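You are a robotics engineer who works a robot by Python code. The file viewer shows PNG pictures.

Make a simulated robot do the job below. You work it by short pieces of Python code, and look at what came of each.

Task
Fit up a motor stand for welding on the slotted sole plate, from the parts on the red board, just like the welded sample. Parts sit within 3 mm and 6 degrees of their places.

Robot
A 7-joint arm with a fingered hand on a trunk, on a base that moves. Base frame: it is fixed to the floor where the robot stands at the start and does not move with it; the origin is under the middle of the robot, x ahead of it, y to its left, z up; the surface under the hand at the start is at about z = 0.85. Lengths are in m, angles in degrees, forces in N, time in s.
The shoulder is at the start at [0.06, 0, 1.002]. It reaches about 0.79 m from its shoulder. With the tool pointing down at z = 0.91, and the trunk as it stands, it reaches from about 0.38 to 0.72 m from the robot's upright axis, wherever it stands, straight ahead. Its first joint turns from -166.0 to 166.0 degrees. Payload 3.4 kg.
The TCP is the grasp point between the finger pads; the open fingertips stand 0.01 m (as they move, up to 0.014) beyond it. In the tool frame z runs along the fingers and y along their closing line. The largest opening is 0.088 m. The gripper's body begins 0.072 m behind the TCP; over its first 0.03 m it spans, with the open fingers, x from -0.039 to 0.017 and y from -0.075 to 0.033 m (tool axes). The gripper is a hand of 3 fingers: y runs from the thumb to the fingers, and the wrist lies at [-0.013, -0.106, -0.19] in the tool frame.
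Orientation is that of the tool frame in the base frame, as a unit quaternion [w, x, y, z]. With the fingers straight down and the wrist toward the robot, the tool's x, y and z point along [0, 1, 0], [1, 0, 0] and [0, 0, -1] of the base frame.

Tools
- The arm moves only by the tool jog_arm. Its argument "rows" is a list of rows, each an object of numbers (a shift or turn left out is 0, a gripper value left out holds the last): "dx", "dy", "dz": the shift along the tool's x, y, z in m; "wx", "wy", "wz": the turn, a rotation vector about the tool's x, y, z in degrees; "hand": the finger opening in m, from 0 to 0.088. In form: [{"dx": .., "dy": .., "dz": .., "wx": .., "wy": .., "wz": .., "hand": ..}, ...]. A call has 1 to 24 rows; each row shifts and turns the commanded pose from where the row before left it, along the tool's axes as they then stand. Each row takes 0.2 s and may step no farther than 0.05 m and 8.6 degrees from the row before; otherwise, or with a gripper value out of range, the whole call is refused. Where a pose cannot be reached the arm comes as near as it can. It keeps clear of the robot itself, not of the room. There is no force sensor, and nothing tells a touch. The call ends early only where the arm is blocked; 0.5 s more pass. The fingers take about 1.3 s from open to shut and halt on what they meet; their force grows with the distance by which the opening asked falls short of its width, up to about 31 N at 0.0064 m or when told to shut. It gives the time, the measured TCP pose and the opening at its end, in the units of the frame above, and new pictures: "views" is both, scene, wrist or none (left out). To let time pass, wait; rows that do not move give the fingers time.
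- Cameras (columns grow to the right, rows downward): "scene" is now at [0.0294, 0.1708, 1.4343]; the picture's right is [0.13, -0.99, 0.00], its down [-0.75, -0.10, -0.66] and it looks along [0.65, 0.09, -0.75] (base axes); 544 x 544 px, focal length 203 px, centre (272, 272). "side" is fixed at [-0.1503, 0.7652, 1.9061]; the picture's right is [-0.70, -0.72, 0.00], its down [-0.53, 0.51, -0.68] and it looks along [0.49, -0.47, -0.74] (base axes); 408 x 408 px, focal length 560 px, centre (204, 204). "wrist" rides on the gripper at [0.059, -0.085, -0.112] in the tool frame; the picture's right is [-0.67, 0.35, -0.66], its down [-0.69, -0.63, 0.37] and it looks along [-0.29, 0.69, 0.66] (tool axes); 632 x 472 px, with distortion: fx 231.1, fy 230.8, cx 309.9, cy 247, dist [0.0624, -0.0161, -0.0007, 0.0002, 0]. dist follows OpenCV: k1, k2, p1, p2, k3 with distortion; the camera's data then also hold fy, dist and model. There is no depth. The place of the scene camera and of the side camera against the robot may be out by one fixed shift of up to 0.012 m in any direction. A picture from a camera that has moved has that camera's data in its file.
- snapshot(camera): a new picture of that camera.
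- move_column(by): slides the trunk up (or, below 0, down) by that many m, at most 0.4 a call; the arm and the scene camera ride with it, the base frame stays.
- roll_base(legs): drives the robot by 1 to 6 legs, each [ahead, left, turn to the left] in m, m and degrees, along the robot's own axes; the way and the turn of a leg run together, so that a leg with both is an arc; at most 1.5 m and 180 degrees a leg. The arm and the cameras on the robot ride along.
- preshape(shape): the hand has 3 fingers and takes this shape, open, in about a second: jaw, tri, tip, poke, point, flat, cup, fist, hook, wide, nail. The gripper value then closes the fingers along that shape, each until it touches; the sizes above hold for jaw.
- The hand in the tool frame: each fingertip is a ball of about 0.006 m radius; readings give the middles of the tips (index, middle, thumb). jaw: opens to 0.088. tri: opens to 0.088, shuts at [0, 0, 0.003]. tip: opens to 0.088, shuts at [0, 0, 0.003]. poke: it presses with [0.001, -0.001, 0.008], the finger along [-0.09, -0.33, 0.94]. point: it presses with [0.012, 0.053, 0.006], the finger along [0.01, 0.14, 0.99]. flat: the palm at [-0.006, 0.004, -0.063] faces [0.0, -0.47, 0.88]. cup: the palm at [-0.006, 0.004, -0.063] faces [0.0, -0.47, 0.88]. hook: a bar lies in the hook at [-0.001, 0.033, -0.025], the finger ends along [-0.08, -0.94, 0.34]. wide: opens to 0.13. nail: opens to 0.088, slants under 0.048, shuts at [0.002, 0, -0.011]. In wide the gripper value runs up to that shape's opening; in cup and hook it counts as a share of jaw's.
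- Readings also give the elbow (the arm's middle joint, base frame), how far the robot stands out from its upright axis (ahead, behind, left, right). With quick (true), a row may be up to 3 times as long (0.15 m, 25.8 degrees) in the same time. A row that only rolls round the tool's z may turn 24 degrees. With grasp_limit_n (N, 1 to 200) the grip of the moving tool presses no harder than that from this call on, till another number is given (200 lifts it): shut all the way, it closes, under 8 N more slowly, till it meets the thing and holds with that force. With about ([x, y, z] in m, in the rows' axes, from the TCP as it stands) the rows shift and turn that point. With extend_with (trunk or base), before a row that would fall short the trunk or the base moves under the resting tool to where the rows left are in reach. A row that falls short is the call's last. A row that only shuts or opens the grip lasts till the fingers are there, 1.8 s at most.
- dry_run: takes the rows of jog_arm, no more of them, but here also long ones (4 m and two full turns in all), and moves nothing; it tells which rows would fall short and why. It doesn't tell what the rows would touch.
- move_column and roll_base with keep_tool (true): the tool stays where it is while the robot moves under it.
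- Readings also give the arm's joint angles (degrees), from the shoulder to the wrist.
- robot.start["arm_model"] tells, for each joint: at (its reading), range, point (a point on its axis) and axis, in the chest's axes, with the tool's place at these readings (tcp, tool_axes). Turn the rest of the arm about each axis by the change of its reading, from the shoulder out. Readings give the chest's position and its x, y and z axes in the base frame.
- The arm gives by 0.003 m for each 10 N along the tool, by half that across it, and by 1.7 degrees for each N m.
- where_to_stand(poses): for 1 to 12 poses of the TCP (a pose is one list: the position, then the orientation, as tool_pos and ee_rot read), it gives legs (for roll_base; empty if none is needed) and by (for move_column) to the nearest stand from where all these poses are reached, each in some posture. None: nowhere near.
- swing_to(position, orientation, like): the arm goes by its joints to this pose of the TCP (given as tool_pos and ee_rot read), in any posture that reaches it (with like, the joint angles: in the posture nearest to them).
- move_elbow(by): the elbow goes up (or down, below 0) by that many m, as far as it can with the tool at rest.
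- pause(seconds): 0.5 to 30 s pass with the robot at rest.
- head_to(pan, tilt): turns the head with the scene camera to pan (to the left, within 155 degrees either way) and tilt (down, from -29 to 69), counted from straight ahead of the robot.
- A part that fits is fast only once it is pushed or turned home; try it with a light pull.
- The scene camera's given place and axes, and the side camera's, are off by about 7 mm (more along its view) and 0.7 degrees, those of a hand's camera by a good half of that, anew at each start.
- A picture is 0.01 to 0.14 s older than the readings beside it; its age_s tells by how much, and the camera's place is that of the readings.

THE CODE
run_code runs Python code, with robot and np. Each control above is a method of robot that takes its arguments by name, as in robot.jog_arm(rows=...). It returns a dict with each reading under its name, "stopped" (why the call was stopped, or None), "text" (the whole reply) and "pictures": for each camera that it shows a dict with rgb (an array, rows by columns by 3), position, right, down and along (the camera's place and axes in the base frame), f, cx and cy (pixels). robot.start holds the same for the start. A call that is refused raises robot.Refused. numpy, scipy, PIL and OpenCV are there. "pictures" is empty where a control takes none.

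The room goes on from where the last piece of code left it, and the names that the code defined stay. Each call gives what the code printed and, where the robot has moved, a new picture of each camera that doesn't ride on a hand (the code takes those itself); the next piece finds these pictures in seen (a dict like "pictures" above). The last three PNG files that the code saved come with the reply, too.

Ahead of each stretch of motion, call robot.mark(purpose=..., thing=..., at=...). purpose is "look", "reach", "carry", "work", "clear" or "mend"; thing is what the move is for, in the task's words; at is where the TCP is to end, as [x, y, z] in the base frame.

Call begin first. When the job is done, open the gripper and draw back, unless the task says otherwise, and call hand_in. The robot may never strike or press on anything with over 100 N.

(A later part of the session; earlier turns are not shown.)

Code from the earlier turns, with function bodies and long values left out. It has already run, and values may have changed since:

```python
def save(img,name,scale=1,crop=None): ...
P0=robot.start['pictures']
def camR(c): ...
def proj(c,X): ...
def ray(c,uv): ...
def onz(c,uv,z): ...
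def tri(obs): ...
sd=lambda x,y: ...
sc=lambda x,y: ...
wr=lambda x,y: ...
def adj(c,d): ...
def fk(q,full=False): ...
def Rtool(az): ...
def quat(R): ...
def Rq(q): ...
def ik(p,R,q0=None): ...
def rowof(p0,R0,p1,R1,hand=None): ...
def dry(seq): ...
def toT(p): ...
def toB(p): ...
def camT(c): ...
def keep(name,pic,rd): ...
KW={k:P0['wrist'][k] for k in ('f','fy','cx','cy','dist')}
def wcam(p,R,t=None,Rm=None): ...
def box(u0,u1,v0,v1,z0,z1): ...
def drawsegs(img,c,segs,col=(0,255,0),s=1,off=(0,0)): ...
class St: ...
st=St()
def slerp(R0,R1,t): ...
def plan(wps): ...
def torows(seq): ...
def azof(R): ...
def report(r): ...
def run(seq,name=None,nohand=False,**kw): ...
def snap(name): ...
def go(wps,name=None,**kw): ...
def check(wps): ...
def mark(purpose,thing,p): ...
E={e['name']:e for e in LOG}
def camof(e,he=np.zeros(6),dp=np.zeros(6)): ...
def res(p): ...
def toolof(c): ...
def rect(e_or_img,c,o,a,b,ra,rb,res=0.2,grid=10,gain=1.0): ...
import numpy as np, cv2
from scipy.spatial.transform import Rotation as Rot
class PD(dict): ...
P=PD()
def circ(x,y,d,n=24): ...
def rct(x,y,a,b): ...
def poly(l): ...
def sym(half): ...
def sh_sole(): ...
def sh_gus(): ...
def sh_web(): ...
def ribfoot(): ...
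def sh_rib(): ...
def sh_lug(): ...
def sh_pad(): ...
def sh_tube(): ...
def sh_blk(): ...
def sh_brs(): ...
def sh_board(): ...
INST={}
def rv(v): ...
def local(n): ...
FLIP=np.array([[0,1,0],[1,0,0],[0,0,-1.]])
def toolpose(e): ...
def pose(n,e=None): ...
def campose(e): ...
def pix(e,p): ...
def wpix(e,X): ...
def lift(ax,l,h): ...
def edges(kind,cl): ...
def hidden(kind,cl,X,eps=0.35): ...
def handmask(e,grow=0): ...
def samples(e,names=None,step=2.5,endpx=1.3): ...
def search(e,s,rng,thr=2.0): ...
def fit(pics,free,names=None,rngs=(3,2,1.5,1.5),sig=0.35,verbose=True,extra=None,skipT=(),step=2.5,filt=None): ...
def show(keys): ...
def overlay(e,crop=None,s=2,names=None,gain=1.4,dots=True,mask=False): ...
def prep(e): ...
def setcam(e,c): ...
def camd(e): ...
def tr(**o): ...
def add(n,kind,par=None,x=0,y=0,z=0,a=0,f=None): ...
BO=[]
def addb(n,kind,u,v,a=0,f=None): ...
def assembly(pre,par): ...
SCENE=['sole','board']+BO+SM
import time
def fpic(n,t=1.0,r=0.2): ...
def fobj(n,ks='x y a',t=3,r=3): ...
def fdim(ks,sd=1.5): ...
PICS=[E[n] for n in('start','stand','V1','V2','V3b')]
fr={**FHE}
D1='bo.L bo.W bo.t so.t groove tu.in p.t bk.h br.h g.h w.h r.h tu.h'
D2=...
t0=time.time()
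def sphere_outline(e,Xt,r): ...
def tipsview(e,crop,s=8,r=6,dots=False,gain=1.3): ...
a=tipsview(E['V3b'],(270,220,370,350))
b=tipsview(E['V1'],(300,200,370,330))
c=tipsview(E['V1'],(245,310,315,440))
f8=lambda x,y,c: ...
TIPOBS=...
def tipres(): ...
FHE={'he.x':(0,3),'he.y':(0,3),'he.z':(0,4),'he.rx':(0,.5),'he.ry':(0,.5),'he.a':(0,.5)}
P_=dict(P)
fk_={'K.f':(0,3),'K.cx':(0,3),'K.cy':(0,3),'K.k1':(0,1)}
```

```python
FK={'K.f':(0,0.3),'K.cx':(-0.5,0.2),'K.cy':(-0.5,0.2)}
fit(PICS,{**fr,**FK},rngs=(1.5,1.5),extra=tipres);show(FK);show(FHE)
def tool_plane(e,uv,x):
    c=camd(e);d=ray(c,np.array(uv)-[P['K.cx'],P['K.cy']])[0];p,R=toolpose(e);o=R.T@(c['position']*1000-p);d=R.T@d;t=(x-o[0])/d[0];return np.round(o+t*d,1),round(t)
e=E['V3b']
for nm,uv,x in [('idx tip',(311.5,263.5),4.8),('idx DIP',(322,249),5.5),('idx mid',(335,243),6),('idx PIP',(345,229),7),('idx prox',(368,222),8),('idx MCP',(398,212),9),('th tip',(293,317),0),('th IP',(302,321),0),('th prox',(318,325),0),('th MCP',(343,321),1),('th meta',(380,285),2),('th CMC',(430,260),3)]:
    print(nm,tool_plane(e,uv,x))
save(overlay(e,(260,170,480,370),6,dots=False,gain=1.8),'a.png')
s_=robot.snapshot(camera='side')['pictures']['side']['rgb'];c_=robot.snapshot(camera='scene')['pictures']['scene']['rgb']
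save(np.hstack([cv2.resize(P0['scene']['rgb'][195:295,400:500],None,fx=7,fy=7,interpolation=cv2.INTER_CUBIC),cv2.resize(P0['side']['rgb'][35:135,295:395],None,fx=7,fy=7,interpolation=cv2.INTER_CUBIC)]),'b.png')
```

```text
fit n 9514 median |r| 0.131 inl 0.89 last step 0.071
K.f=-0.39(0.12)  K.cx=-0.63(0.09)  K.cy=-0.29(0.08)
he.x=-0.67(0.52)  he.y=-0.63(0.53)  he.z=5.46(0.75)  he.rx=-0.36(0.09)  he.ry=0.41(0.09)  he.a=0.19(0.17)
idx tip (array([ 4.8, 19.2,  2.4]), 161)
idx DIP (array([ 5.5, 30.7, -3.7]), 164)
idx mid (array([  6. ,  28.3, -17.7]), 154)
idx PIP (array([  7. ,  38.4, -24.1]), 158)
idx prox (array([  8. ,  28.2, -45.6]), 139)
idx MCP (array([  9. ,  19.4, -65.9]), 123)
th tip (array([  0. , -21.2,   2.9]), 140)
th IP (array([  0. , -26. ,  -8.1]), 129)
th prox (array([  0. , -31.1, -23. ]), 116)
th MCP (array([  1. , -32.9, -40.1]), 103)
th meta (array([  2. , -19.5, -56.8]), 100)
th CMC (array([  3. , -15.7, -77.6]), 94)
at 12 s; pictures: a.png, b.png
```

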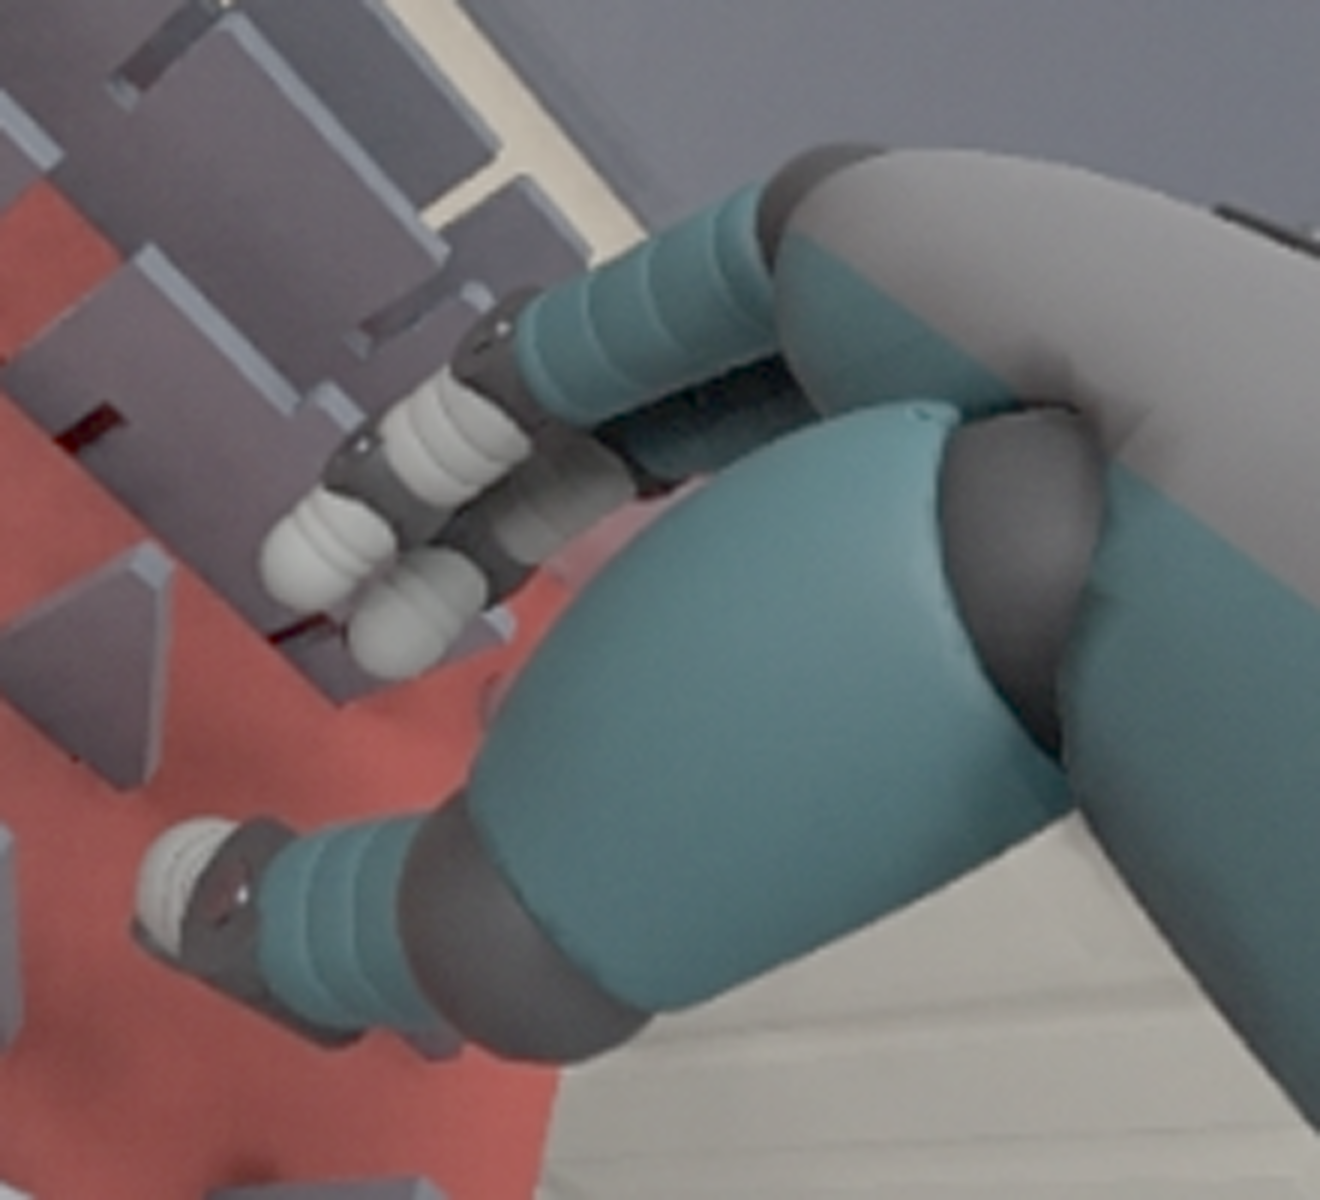

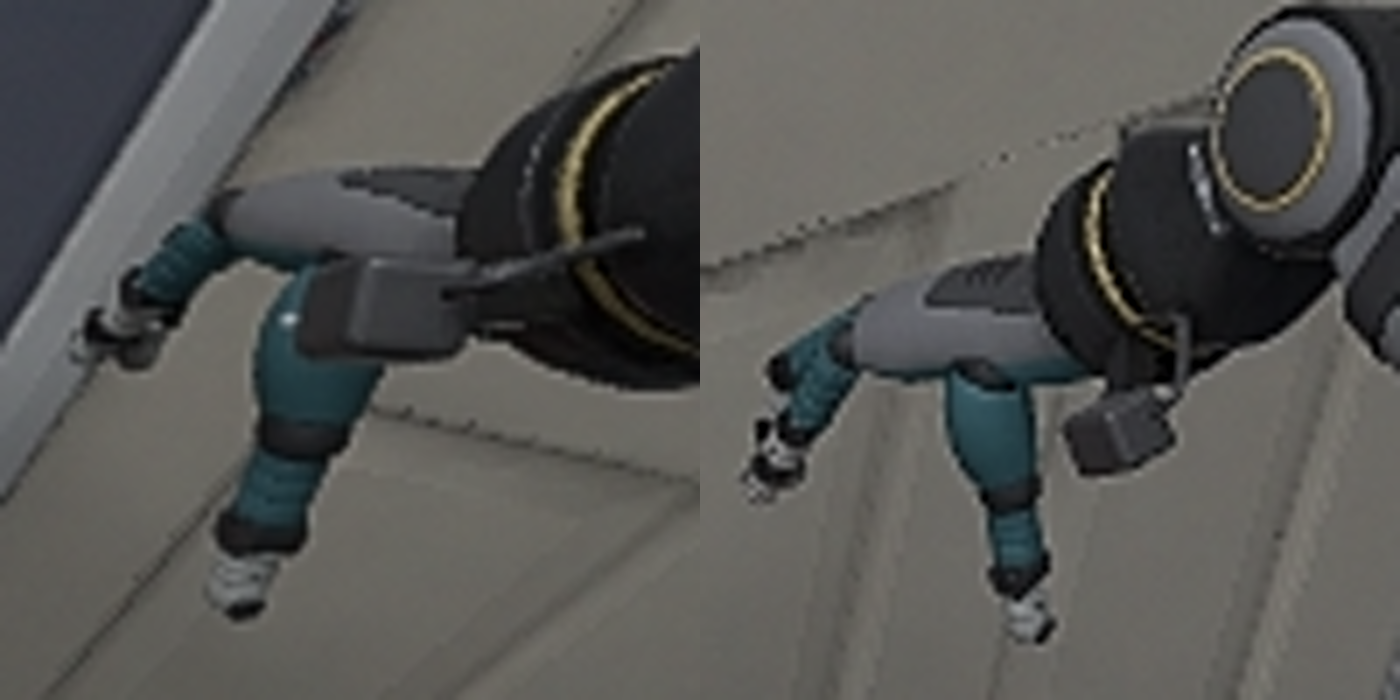

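```python
P['g.a'],P['g.b'],P['g.ch']=17.9,19.9,0.3
def snap(name,n=3):
    ps=[robot.snapshot(camera='wrist')['pictures']['wrist'] for i in range(n)]
    k=name;i=1
    while k in E: i+=1;k='%s_%d'%(name,i)
    e=keep(k,ps[-1],st.last);e['cmd']=(st.p.copy(),st.R.copy())
    a=[p['rgb'].astype(np.float32) for p in ps]
    a=[x for x in a if np.mean(np.abs(x-a[-1]))<3.5]
    e['img']=np.mean(a,0);prep(e);e['scene']=list(SCENE);E[k]=e;st.e=e;return e
def go(wps,name=None,hold=0,**kw):
    seq=plan(wps);seq+= [seq[-1]]*hold
    return run(seq,name,**kw)
def locate(e,names=None,rngs=(5,4,3,2,1.5),more=None,verbose=True):
    names=names or [n for n in e['scene'] if INST[n][1]!='hand']
    fit([e],{**fpic(e['name'],1.5,0.3),**(more or {})},names=names,rngs=rngs,verbose=verbose)
    p,R=toolpose(e);n=e['name']
    e['err']=(p-e['cmd'][0]*1000,np.degrees(Rot.from_matrix(R@e['cmd'][1].T).as_rotvec()))
    if verbose: print(n,'tool',np.round(p,2),'act-cmd',np.round(e['err'][0],2),np.round(e['err'][1],2),'act-read',np.round([P[n+'.'+k] for k in('x','y','z','rx','ry','a')],2))
    return p,R
def cmdfor(p,R,e=None):
    """command (m) that brings the real tool to p (mm), R, given the error seen in the last picture"""
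    e=e or st.e;return dict(p=(np.array(p)-e['err'][0])/1000,R=rv(-e['err'][1])@R)
for n in('V1','V2','V3b'):
    e=E[n];p,R=toolpose(e);print(n,np.round(p-e['cmd'][0]*1000,2),np.round(np.degrees(Rot.from_matrix(R@e['cmd'][1].T).as_rotvec()),2))
e=E['V3b'];st.e=e;locate(e,rngs=(1.5,))
def grasp_pose(n,off,az=0):
    t,R=pose(n);return t+R@np.array(off,float),Rtool(np.degrees(np.arctan2(R[1,0],R[0,0]))+az)
GOFF=(0,6.5,26)
P['g2.a']=0.05
gp,gR=grasp_pose('g2',GOFF);c=cmdfor(gp,gR)
wp=[dict(p=c['p']+[0,0,0.04],R=c['R'],hand=0.02,r=0.015,v=0.025),dict(**c,v=0.015)]
check(wp);mark('reach','gusset',gp/1000)
e=go(wp,'g2pre',hold=2);p,R=locate(e);print('to go',np.round(gp-p,2),e['tips'])
save(tipsview(e,(230,210,390,360),7,dots=True),'a.png')
```

```text
V1 [-2.41  1.73  2.16] [-0.24  0.03 -0.22]
V2 [0.62 2.39 0.54] [-0.08 -0.14  0.13]
V3b [ 0.28 -1.62  1.55] [-0.13 -0.   -0.14]
fit n 1790 median |r| 0.111 inl 0.91 last step 0.011
V3b tool [485.28 138.38 966.56] act-cmd [ 0.28 -1.62  1.56] [-0.13  0.   -0.14] act-read [ 0.46  0.48 -0.34  0.07 -0.06 -0.12]
5 rows: every row is in reach
t 13.2 meas [0.4758 0.1366 0.8914] meas-cmd mm [-1.4  0.7  0.8] rot [-0.29 -0.02  0.17] gap 0.0197 q [-11.6, 10.4, -25.0, 120.2, 41.1, 18.0, -48.2] chest z 1.0012 stopped None
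fit n 1807 median |r| 0.166 inl 0.92 last step 0.008
g2pre tool [476.73 136.67 891.68] act-cmd [-0.44  0.76  1.08] [-0.23  0.08  0.1 ] act-read [ 0.3   0.37  0.58  0.06  0.06 -0.09]
to go [ 0.72 -2.38  0.49] [[ 0.0054  0.0143  0.0025]
 [-0.0096  0.0165  0.0024]
 [-0.0002 -0.0165  0.0023]]
at 13 s; pictures: scene, side, a.png
```

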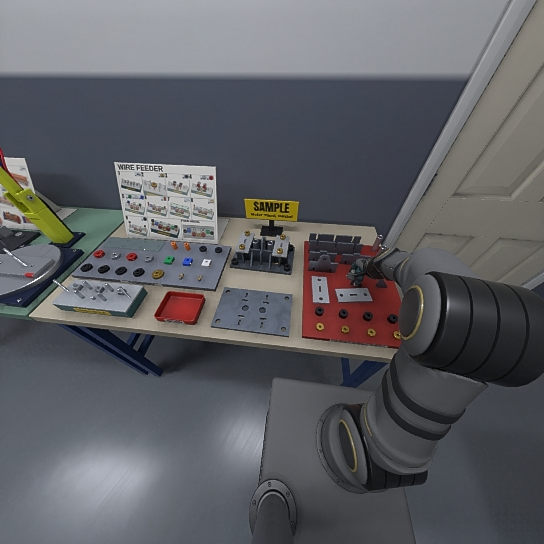

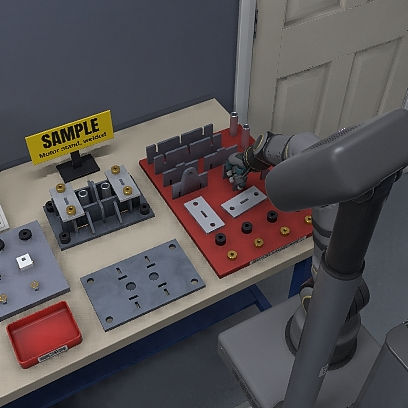

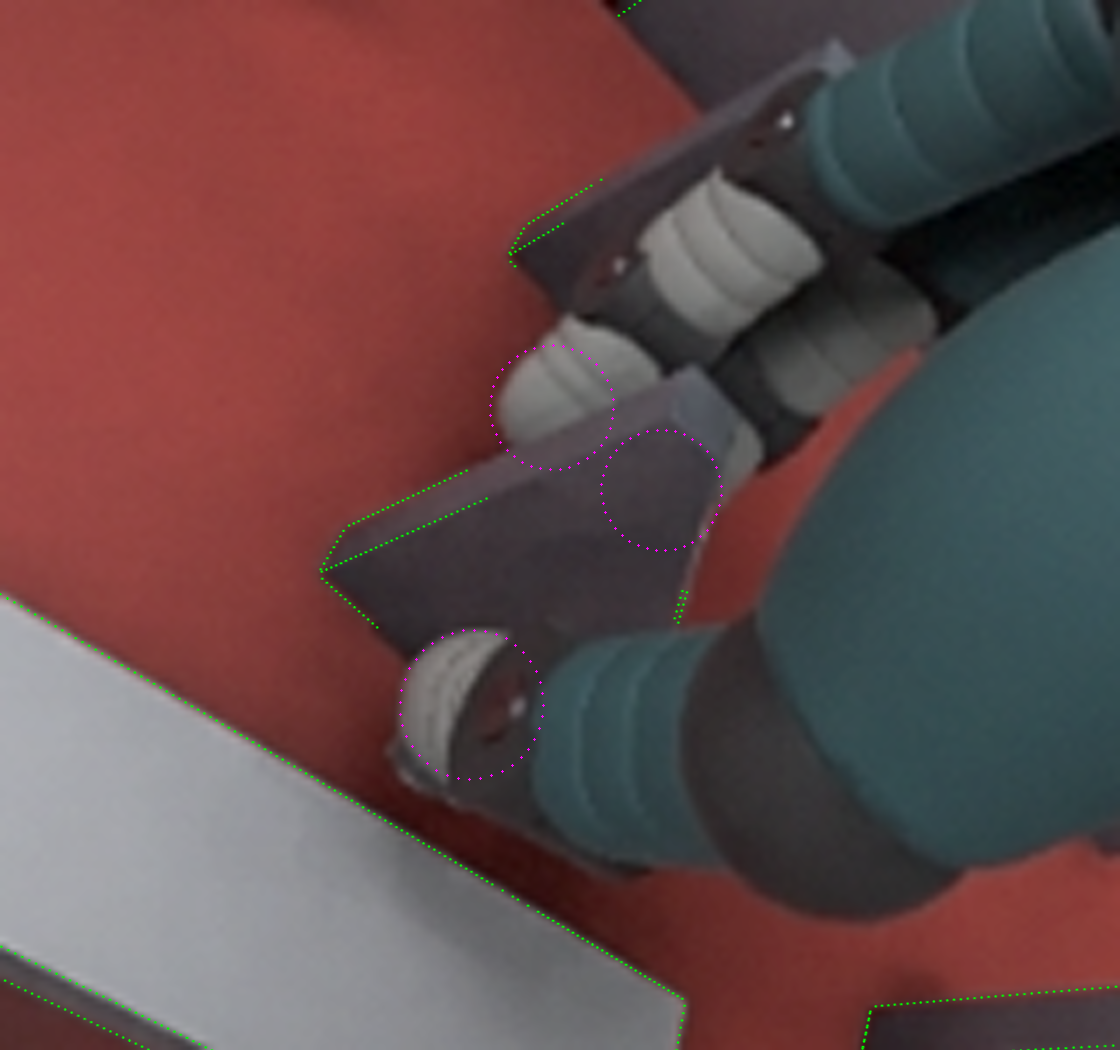

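```python
def handmask2(e):
    m=np.zeros(e['img'].shape[:2],np.uint8);f=m.copy()
    if 'fixed' in e: return e.get('mask',m),f
    cv2.fillPoly(m,[np.array([(384,197),(402,191),(440,196),(480,207),(540,233),(585,250),(631,220),(631,471),(548,471),(538,420),(490,375),(438,302),(400,325),(364,342),(352,350),(330,340),(324,318),(336,298),(343,272),(366,248),(388,234)],np.int32)],1)
    p,R=toolpose(e);uv=wpix(e,p+(e['tips']*1000)@R.T)
    L=lambda m,a,b,w:cv2.line(m,tuple(int(round(x)) for x in a),tuple(int(round(x)) for x in b),1,int(w))
    L(f,uv[0],(uv[0][0]+14,uv[0][1]-14),24);L(f,(uv[0][0]+14,uv[0][1]-14),(345,228),28);L(f,(345,228),(392,211),31);L(f,uv[1],(358,246),26);L(f,(358,246),(392,232),28)
    op=np.clip((-e['tips'][2][1]*1000-16)/34,0,1)
    j=uv[2]+[10+12*op,6-18*op];L(m,uv[2],uv[2]+[0,3],23+6*op);L(m,uv[2]+[4,2],j,25+6*op);L(m,j+[4,0],(342,321),35+3*op)
    if 'mask' in e: m|=e['mask']
    k=np.ones((3,3),np.uint8);return cv2.dilate(m,k),cv2.dilate(f,k)
def handmask(e,grow=0): return handmask2(e)[0]
_samples0=samples
def samples(e,names=None,step=2.5,endpx=1.3):
    out=_samples0(e,names,step,endpx)
    if 'fixed' in e: return out
    f=handmask2(e)[1];p,R=toolpose(e)
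    for n in list(out):
        s=out[n];t,Ro=pose(n,e);Xt=(t+s['L']@Ro.T-p)@R
        ok=(f[np.round(s['uv'][:,1]).astype(int),np.round(s['uv'][:,0]).astype(int)]==0)|((Xt[:,1]<e['tips'][0][1]*1000-3)&(Xt[:,2]>-60)&(Xt[:,0]>-25))
        if ok.any(): out[n]={k:v[ok] for k,v in s.items()}
        else: del out[n]
    return out
def shut(limit,name,pre=None,hand=0.0):
    seq=[]
    if pre is not None: seq=plan([pre]);seq+=[seq[-1]]
    p,R=(seq[-1][:2] if seq else (st.p,st.R))
    return run(seq+[(p,R,hand),(p,R,hand)],name,grasp_limit_n=limit)
e=shut(20,'g2grip',cmdfor(gp,gR))
p,R=locate(e,[n for n in SCENE if n!='g2']);print('to go',np.round(gp-p,2),e['tips'])
save(np.hstack([tipsview(e,(250,230,380,350),7,dots=True),overlay(e,(250,230,380,350),7,dots=False,mask=True)]),'a.png')
```

```text
t 15.5 meas [0.4775 0.1342 0.8896] meas-cmd mm [-0.3  0.6 -1.5] rot [0.16 0.21 0.  ] gap 0.0007 q [-10.9, 10.8, -24.8, 119.8, 42.1, 18.3, -48.8] chest z 1.0012 stopped None
fit n 1798 median |r| 0.145 inl 0.92 last step 0.003
g2grip tool [477.88 134.16 890.84] act-cmd [-0.02  0.63 -0.26] [ 0.1   0.16 -0.13] act-read [ 0.33  0.07  0.95 -0.01 -0.01 -0.03]
to go [-0.42  0.12  1.33] [[ 0.0049  0.0052  0.0025]
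 [-0.0073  0.0046  0.0037]
 [ 0.0005 -0.0068  0.0017]]
at 15 s; pictures: scene, side, a.png
```

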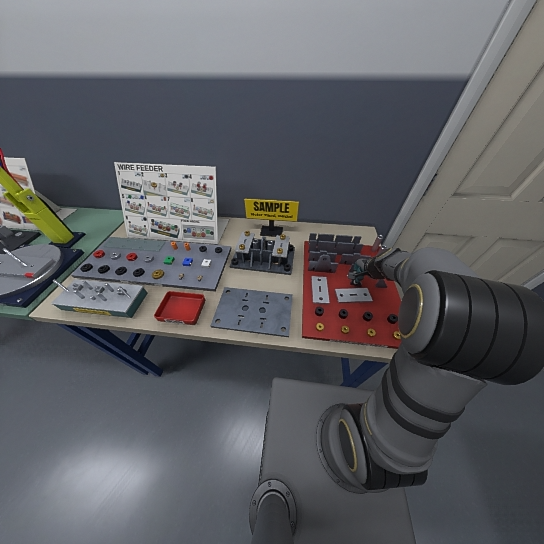

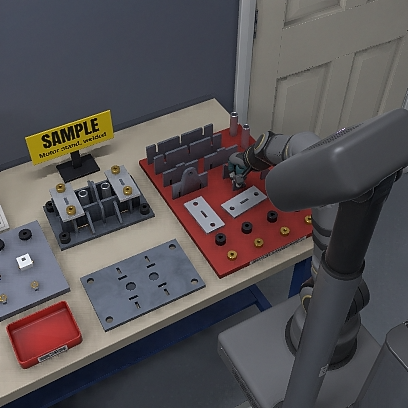

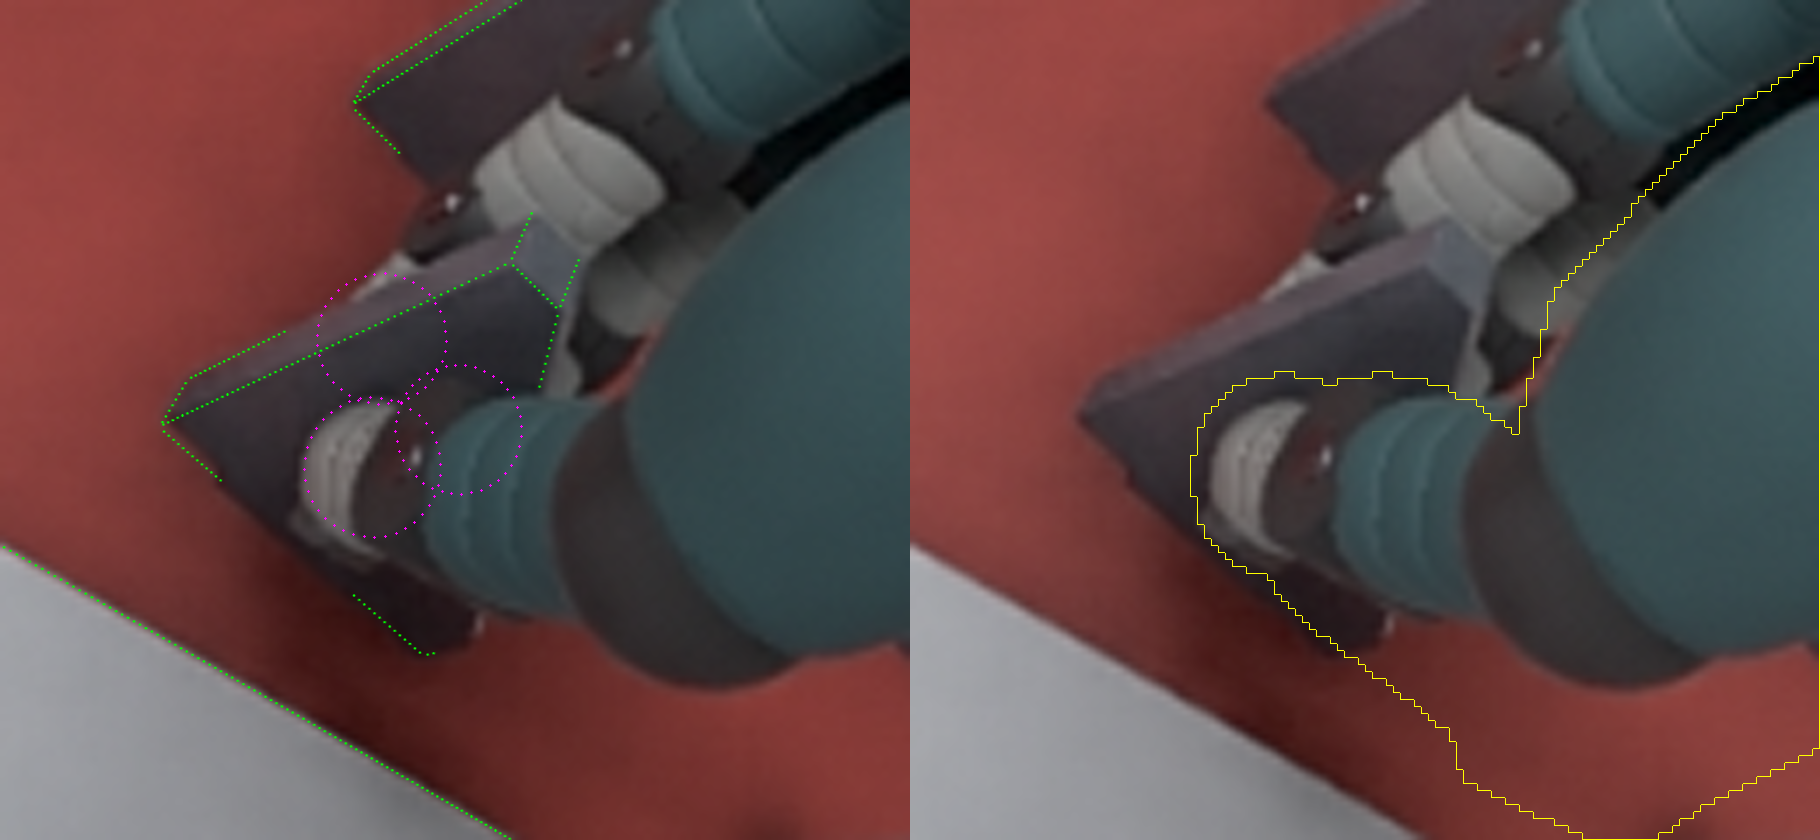

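```python
def attach(n,e):
    """the part n, as posed in picture e, becomes a held part"""
    t,R=pose(n,e);p,Rt=toolpose(e);Rp=Rt@FLIP.T;h=n+'@'+e['name']
    setpose(h,INST[n][0],'hand',Rp.T@(t-p),Rp.T@R);return h
def setpose(h,kind,par,t,R):
    a=np.degrees(np.arctan2(R[1,0]-R[0,1],R[0,0]+R[1,1]));w=np.degrees(Rot.from_matrix(R@rv([0,0,a]).T).as_rotvec())
    add(h,kind,par,*t,a);P[h+'.rx'],P[h+'.ry']=float(w[0]),float(w[1])
K6=('x','y','z','rx','ry','a')
def p6(n): return np.round([P[n+'.'+k] for k in K6],2)
def f6(n,t=1.0,r=3.0): return {n+'.'+k:(None,t if len(k)==1 and k!='a' else r) for k in K6}
def reheld(e):
    """fresh copy of the held part for picture e"""
    h=st.held.split('@')[0]+'@'+e['name']
    if h!=st.held:
        INST[h]=INST[st.held]
        for k in K6: P[h+'.'+k]=P[st.held+'.'+k]
    e['scene']=[n for n in e['scene'] if INST[n][1]!='hand']+[h];st.held=h;return h
st.held=attach('g2',e);SCENE.remove('g2');print(p6(st.held))
mark('carry','gusset',(pose('AgFL')[0]+[0,0,26])/1000)
e=go([dict(p=st.p+[0,0,0.012],v=0.006),dict(p=st.p+[0,0,0.04],v=0.02)],'g2up',hold=1)
h=reheld(e);locate(e);print(e['tips'])
save(np.hstack([tipsview(e,(250,230,380,350),7,dots=True),overlay(e,(250,230,380,350),7,dots=False,gain=1.8)]),'a.png')
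```

```text
[ -0.36  -6.52 -24.63  -0.33  -0.08   0.23]
t 16.9 meas [0.4765 0.1348 0.9313] meas-cmd mm [-1.4  1.3  0.2] rot [ 0.25  0.14 -0.16] gap 0.0 q [-16.2, 5.9, -29.6, 117.1, 27.5, 23.8, -34.4] chest z 1.0012 stopped None
fit n 1806 median |r| 0.114 inl 0.92 last step 0.002
g2up tool [477.35 135.82 930.92] act-cmd [-0.54  2.29 -0.17] [ 0.12  0.13 -0.16] act-read [ 0.54  0.95 -0.48 -0.06 -0.02 -0.03]
[[ 0.0049  0.0052  0.0025]
 [-0.0102  0.0052  0.0041]
 [ 0.0005 -0.0068  0.0017]]
at 17 s; pictures: scene, side, a.png
```

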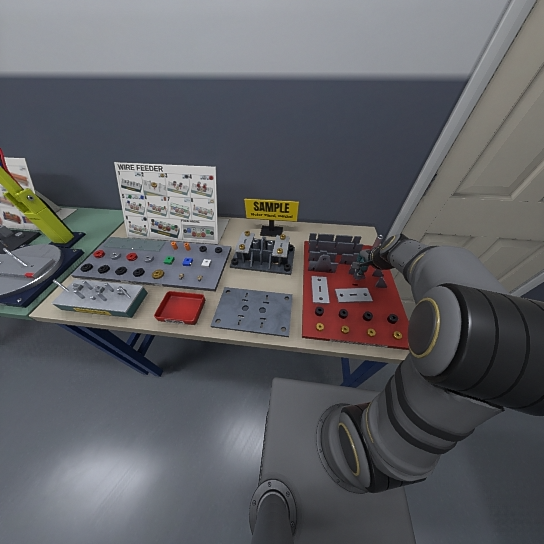

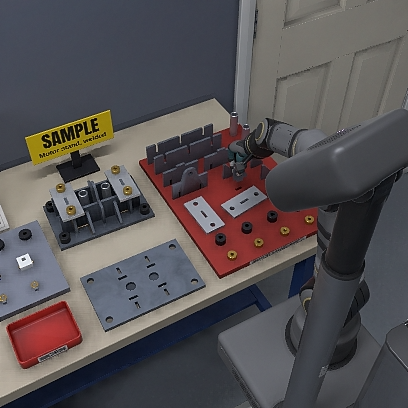

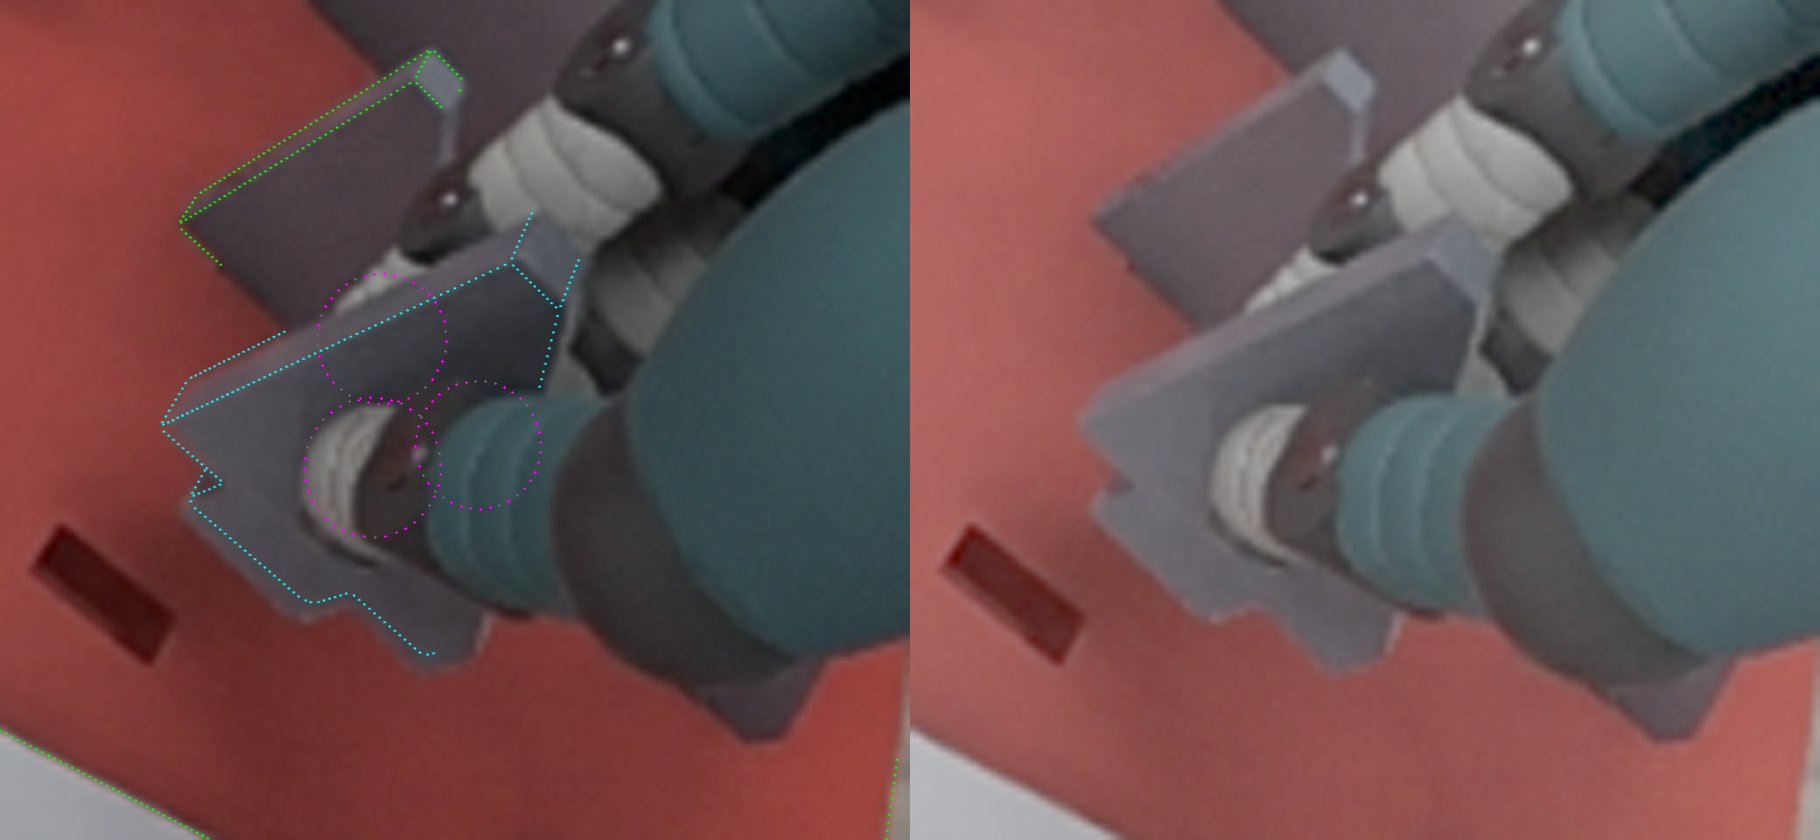

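```python
P['g.td']=9;P['g.tc']=1;P['g.tcz']=2;P['g.tw']=18;P['t']=6.0
fit([e],{**f6(h,1.0,4),'g.td':(9,1),'g.tw':(18,.3),'g.tc':(1,.5),'g.tcz':(2,.7)},names=[h],rngs=(3,2,2,1.5,1.5),step=1.2)
show(list(f6(h))+['g.td','g.tw','g.tc','g.tcz'])
print(e['tips'],st.last['text'])
save(np.hstack([overlay(e,(262,252,342,335),11,dots=True,gain=1.8),overlay(e,(262,252,342,335),11,dots=False,gain=1.8)]),'a.png')
t,R=pose(h,e)
save(rect(np.clip(e['img'],0,255).astype(np.uint8),{**camd(e),'cx':KW['cx']+P['K.cx'],'cy':KW['cy']+P['K.cy']},(t-3*R[:,0])/1000,-R[:,1],R[:,2],(-30,30),(-20,60),0.1,gain=1.8),'b.png')
```

```text
fit n 146 median |r| 0.090 inl 0.92 last step 0.056
g2@g2up.x=-1.44(0.25)  g2@g2up.y=-6.90(0.17)  g2@g2up.z=-24.27(0.41)  g2@g2up.rx=-0.06(0.14)  g2@g2up.ry=0.88(0.23)  g2@g2up.a=-2.74(0.23)  g.td=9.25(0.18)  g.tw=18.22(0.21)  g.tc=1.00(0.50)  g.tcz=2.16(0.43)
[[ 0.0049  0.0052  0.0025]
 [-0.0102  0.0052  0.0041]
 [ 0.0005 -0.0068  0.0017]] clock: 16.9
tool_pos: [0.4952, 0.0069, 0.9313]
ee_rot: [-0.003, 0.794, 0.608, 0.003]
finger_gap: 0.0
shape: jaw
fingertips: [[0.0049, 0.0052, 0.0025], [-0.0102, 0.0052, 0.0041], [0.0005, -0.0068, 0.0017]]
joint angles: [-16.2, 5.9, -29.6, 117.1, 27.5, 23.8, -34.4]
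elbow: [0.1462, 0.1591, 1.2578]
joints allow a turn about the tool's z of: [0.0, -140.0]
trunk travel left (down, up): [-0.475, 0.115]
robot x, y, heading: [0.0363, 0.1941, -15.5]
stands out: [0.536, 0.264, 0.281, 0.28]
chest position: [0.0325, 0.1924, 1.0012]
chest axes: [[0.9647, -0.2635, 0.0003], [0.2635, 0.9647, -0.0005], [-0.0002, 0.0005, 1.0]]
head pan, tilt: [7.6, 48.8]
at 17 s; pictures: a.png, b.png
```

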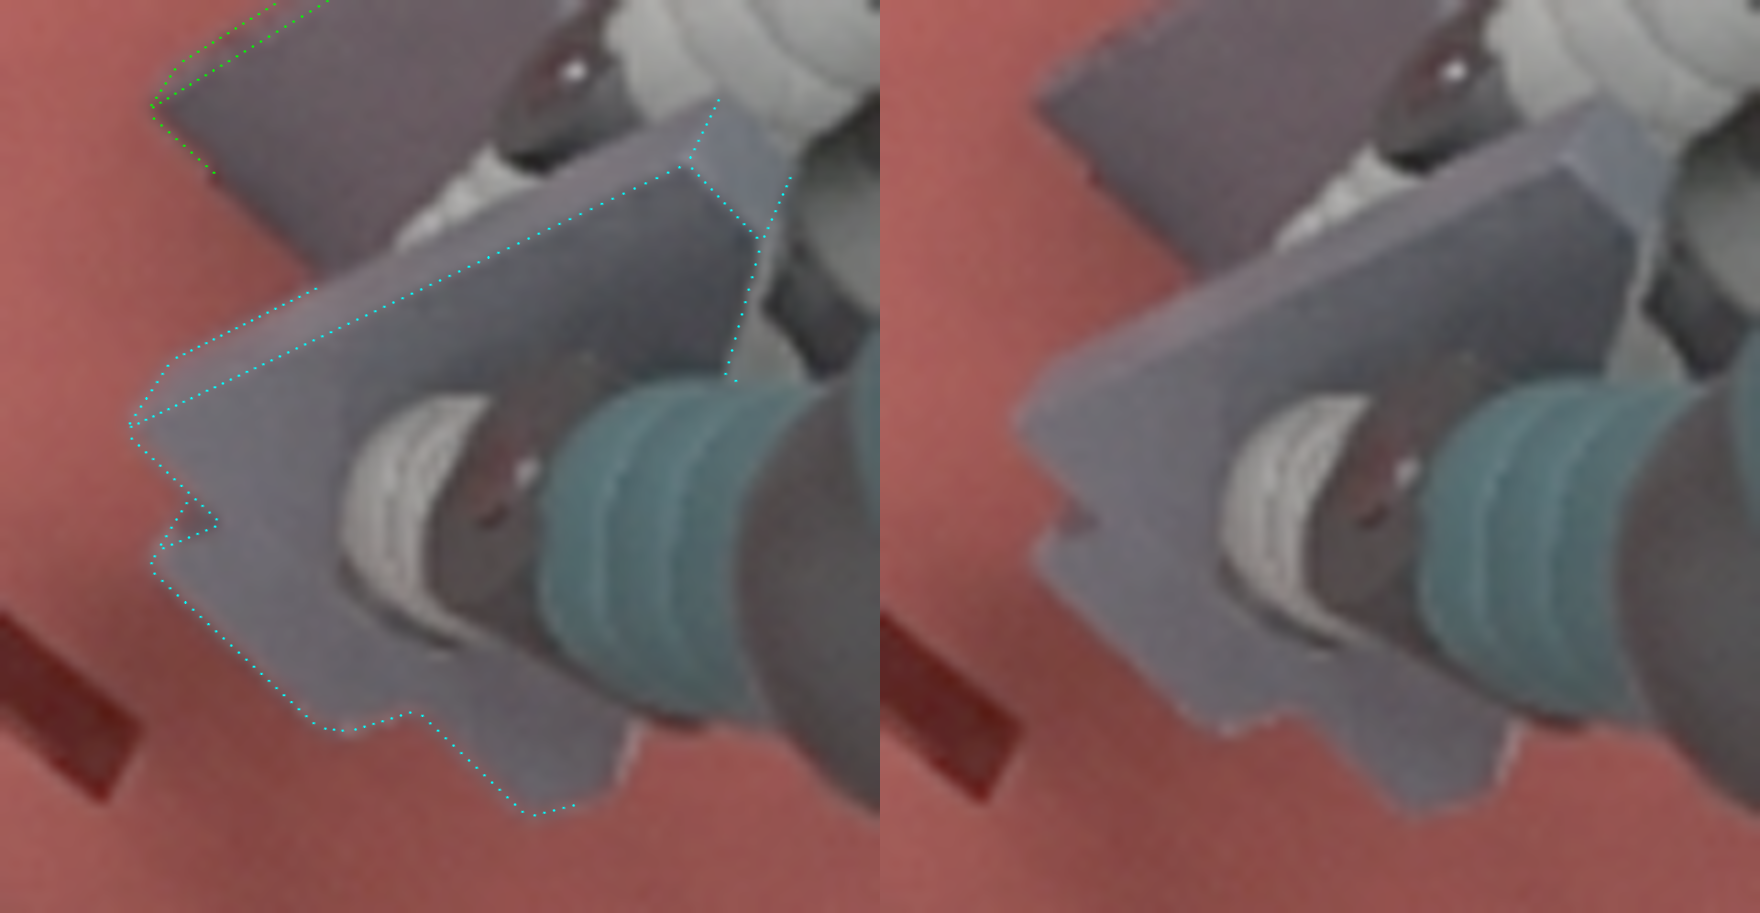

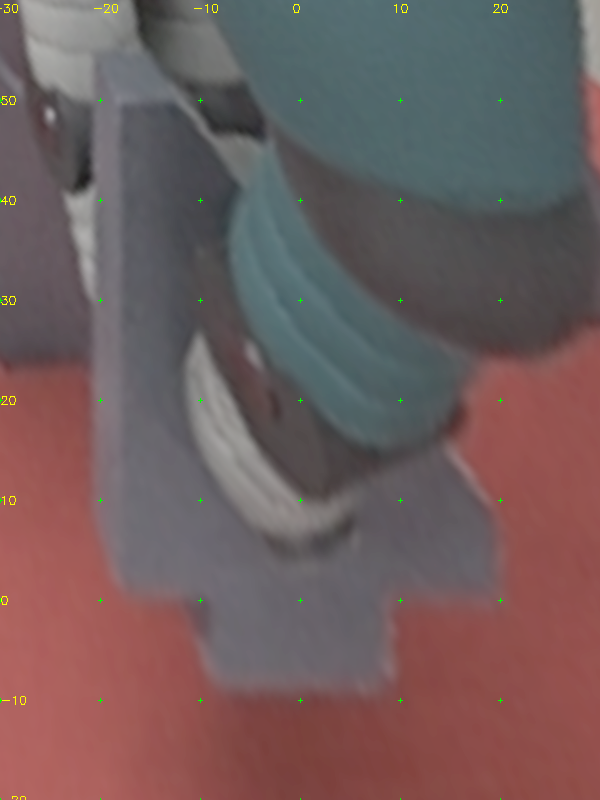

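```python
P['g.td']=9;P['g.tc']=0.3;P['g.tcz']=0.3;P['g.tw']=18
fit([e],f6(h,1.0,4),names=[h],rngs=(1.5,1.5),step=1.2);print(p6(h))
def tool_for(goal,dz=0,off=(0,0,0),flip=0,h=None):
    h=h or st.held;t,R=pose(goal);R=R@rv([0,0,flip]);tl,Rl=local(h);Rp=R@Rl.T
    return t+pose('sole')[1]@np.array(off,float)+[0,0,dz]-Rp@tl,Rp@FLIP
def relerr(goal,e,flip=0,pt=(0,0,0)):
    """held part against its place, in the sole plate's axes (mm at point pt of the part, degrees)"""
    t,R=pose(goal);R=R@rv([0,0,flip]);th,Rh=pose(st.held,e);Rs=pose('sole')[1];pt=np.array(pt,float)
    return Rs.T@(th+Rh@pt-t-R@pt),Rs.T@np.degrees(Rot.from_matrix(Rh@R.T).as_rotvec())
tp,tR=tool_for('AgFL',9+6)
wp=[dict(p=tp/1000+[0,0,0.035],R=tR,r=0.03),dict(p=tp/1000,R=tR,v=0.015)]
check(wp);mark('carry','gusset',tool_for('AgFL')[0]/1000)
e=go(wp,'g2hov',hold=2);h=reheld(e)
locate(e,['sole']);fit([e],f6(h,0.5,2),names=[h],rngs=(2,1.5,1.5),step=1.2);print(p6(h),e['tips'])
print(relerr('AgFL',e,pt=(0,0,-9)))
save(overlay(e,s=2),'a.png');save(np.hstack([overlay(e,(250,252,342,345),10,dots=True,gain=1.5),overlay(e,(250,252,342,345),10,dots=False,gain=1.5)]),'b.png')
```

```text
fit n 154 median |r| 0.116 inl 0.85 last step 0.137
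[ -1.57  -6.86 -24.18  -0.09   0.95  -2.74]
14 rows: every row is in reach
t 21.0 meas [0.385  0.4998 0.8998] meas-cmd mm [-1.6 -0.1  0.3] rot [ 0.09 -0.08 -0.01] gap 0.0 q [-35.2, 22.7, -7.5, 100.5, 50.6, 50.1, -94.9] chest z 1.002 stopped None
fit n 652 median |r| 0.087 inl 0.95 last step 0.003
g2hov tool [384.07 500.54 900.15] act-cmd [-2.54  0.66  0.66] [ 0.08 -0.07 -0.19] act-read [-1.04  0.49  0.9   0.08 -0.01 -0.16]
fit n 148 median |r| 0.100 inl 0.91 last step 0.013
[ -1.48  -7.23 -24.43  -0.12   1.7   -2.69] [[ 0.0049  0.0052  0.0025]
 [-0.0102  0.0052  0.0041]
 [ 0.0005 -0.0068  0.0017]]
(array([-2.1393,  0.6409, 15.4142]), array([-0.6642, -0.1307, -0.1365]))
at 21 s; pictures: scene, side, a.png, b.png
```

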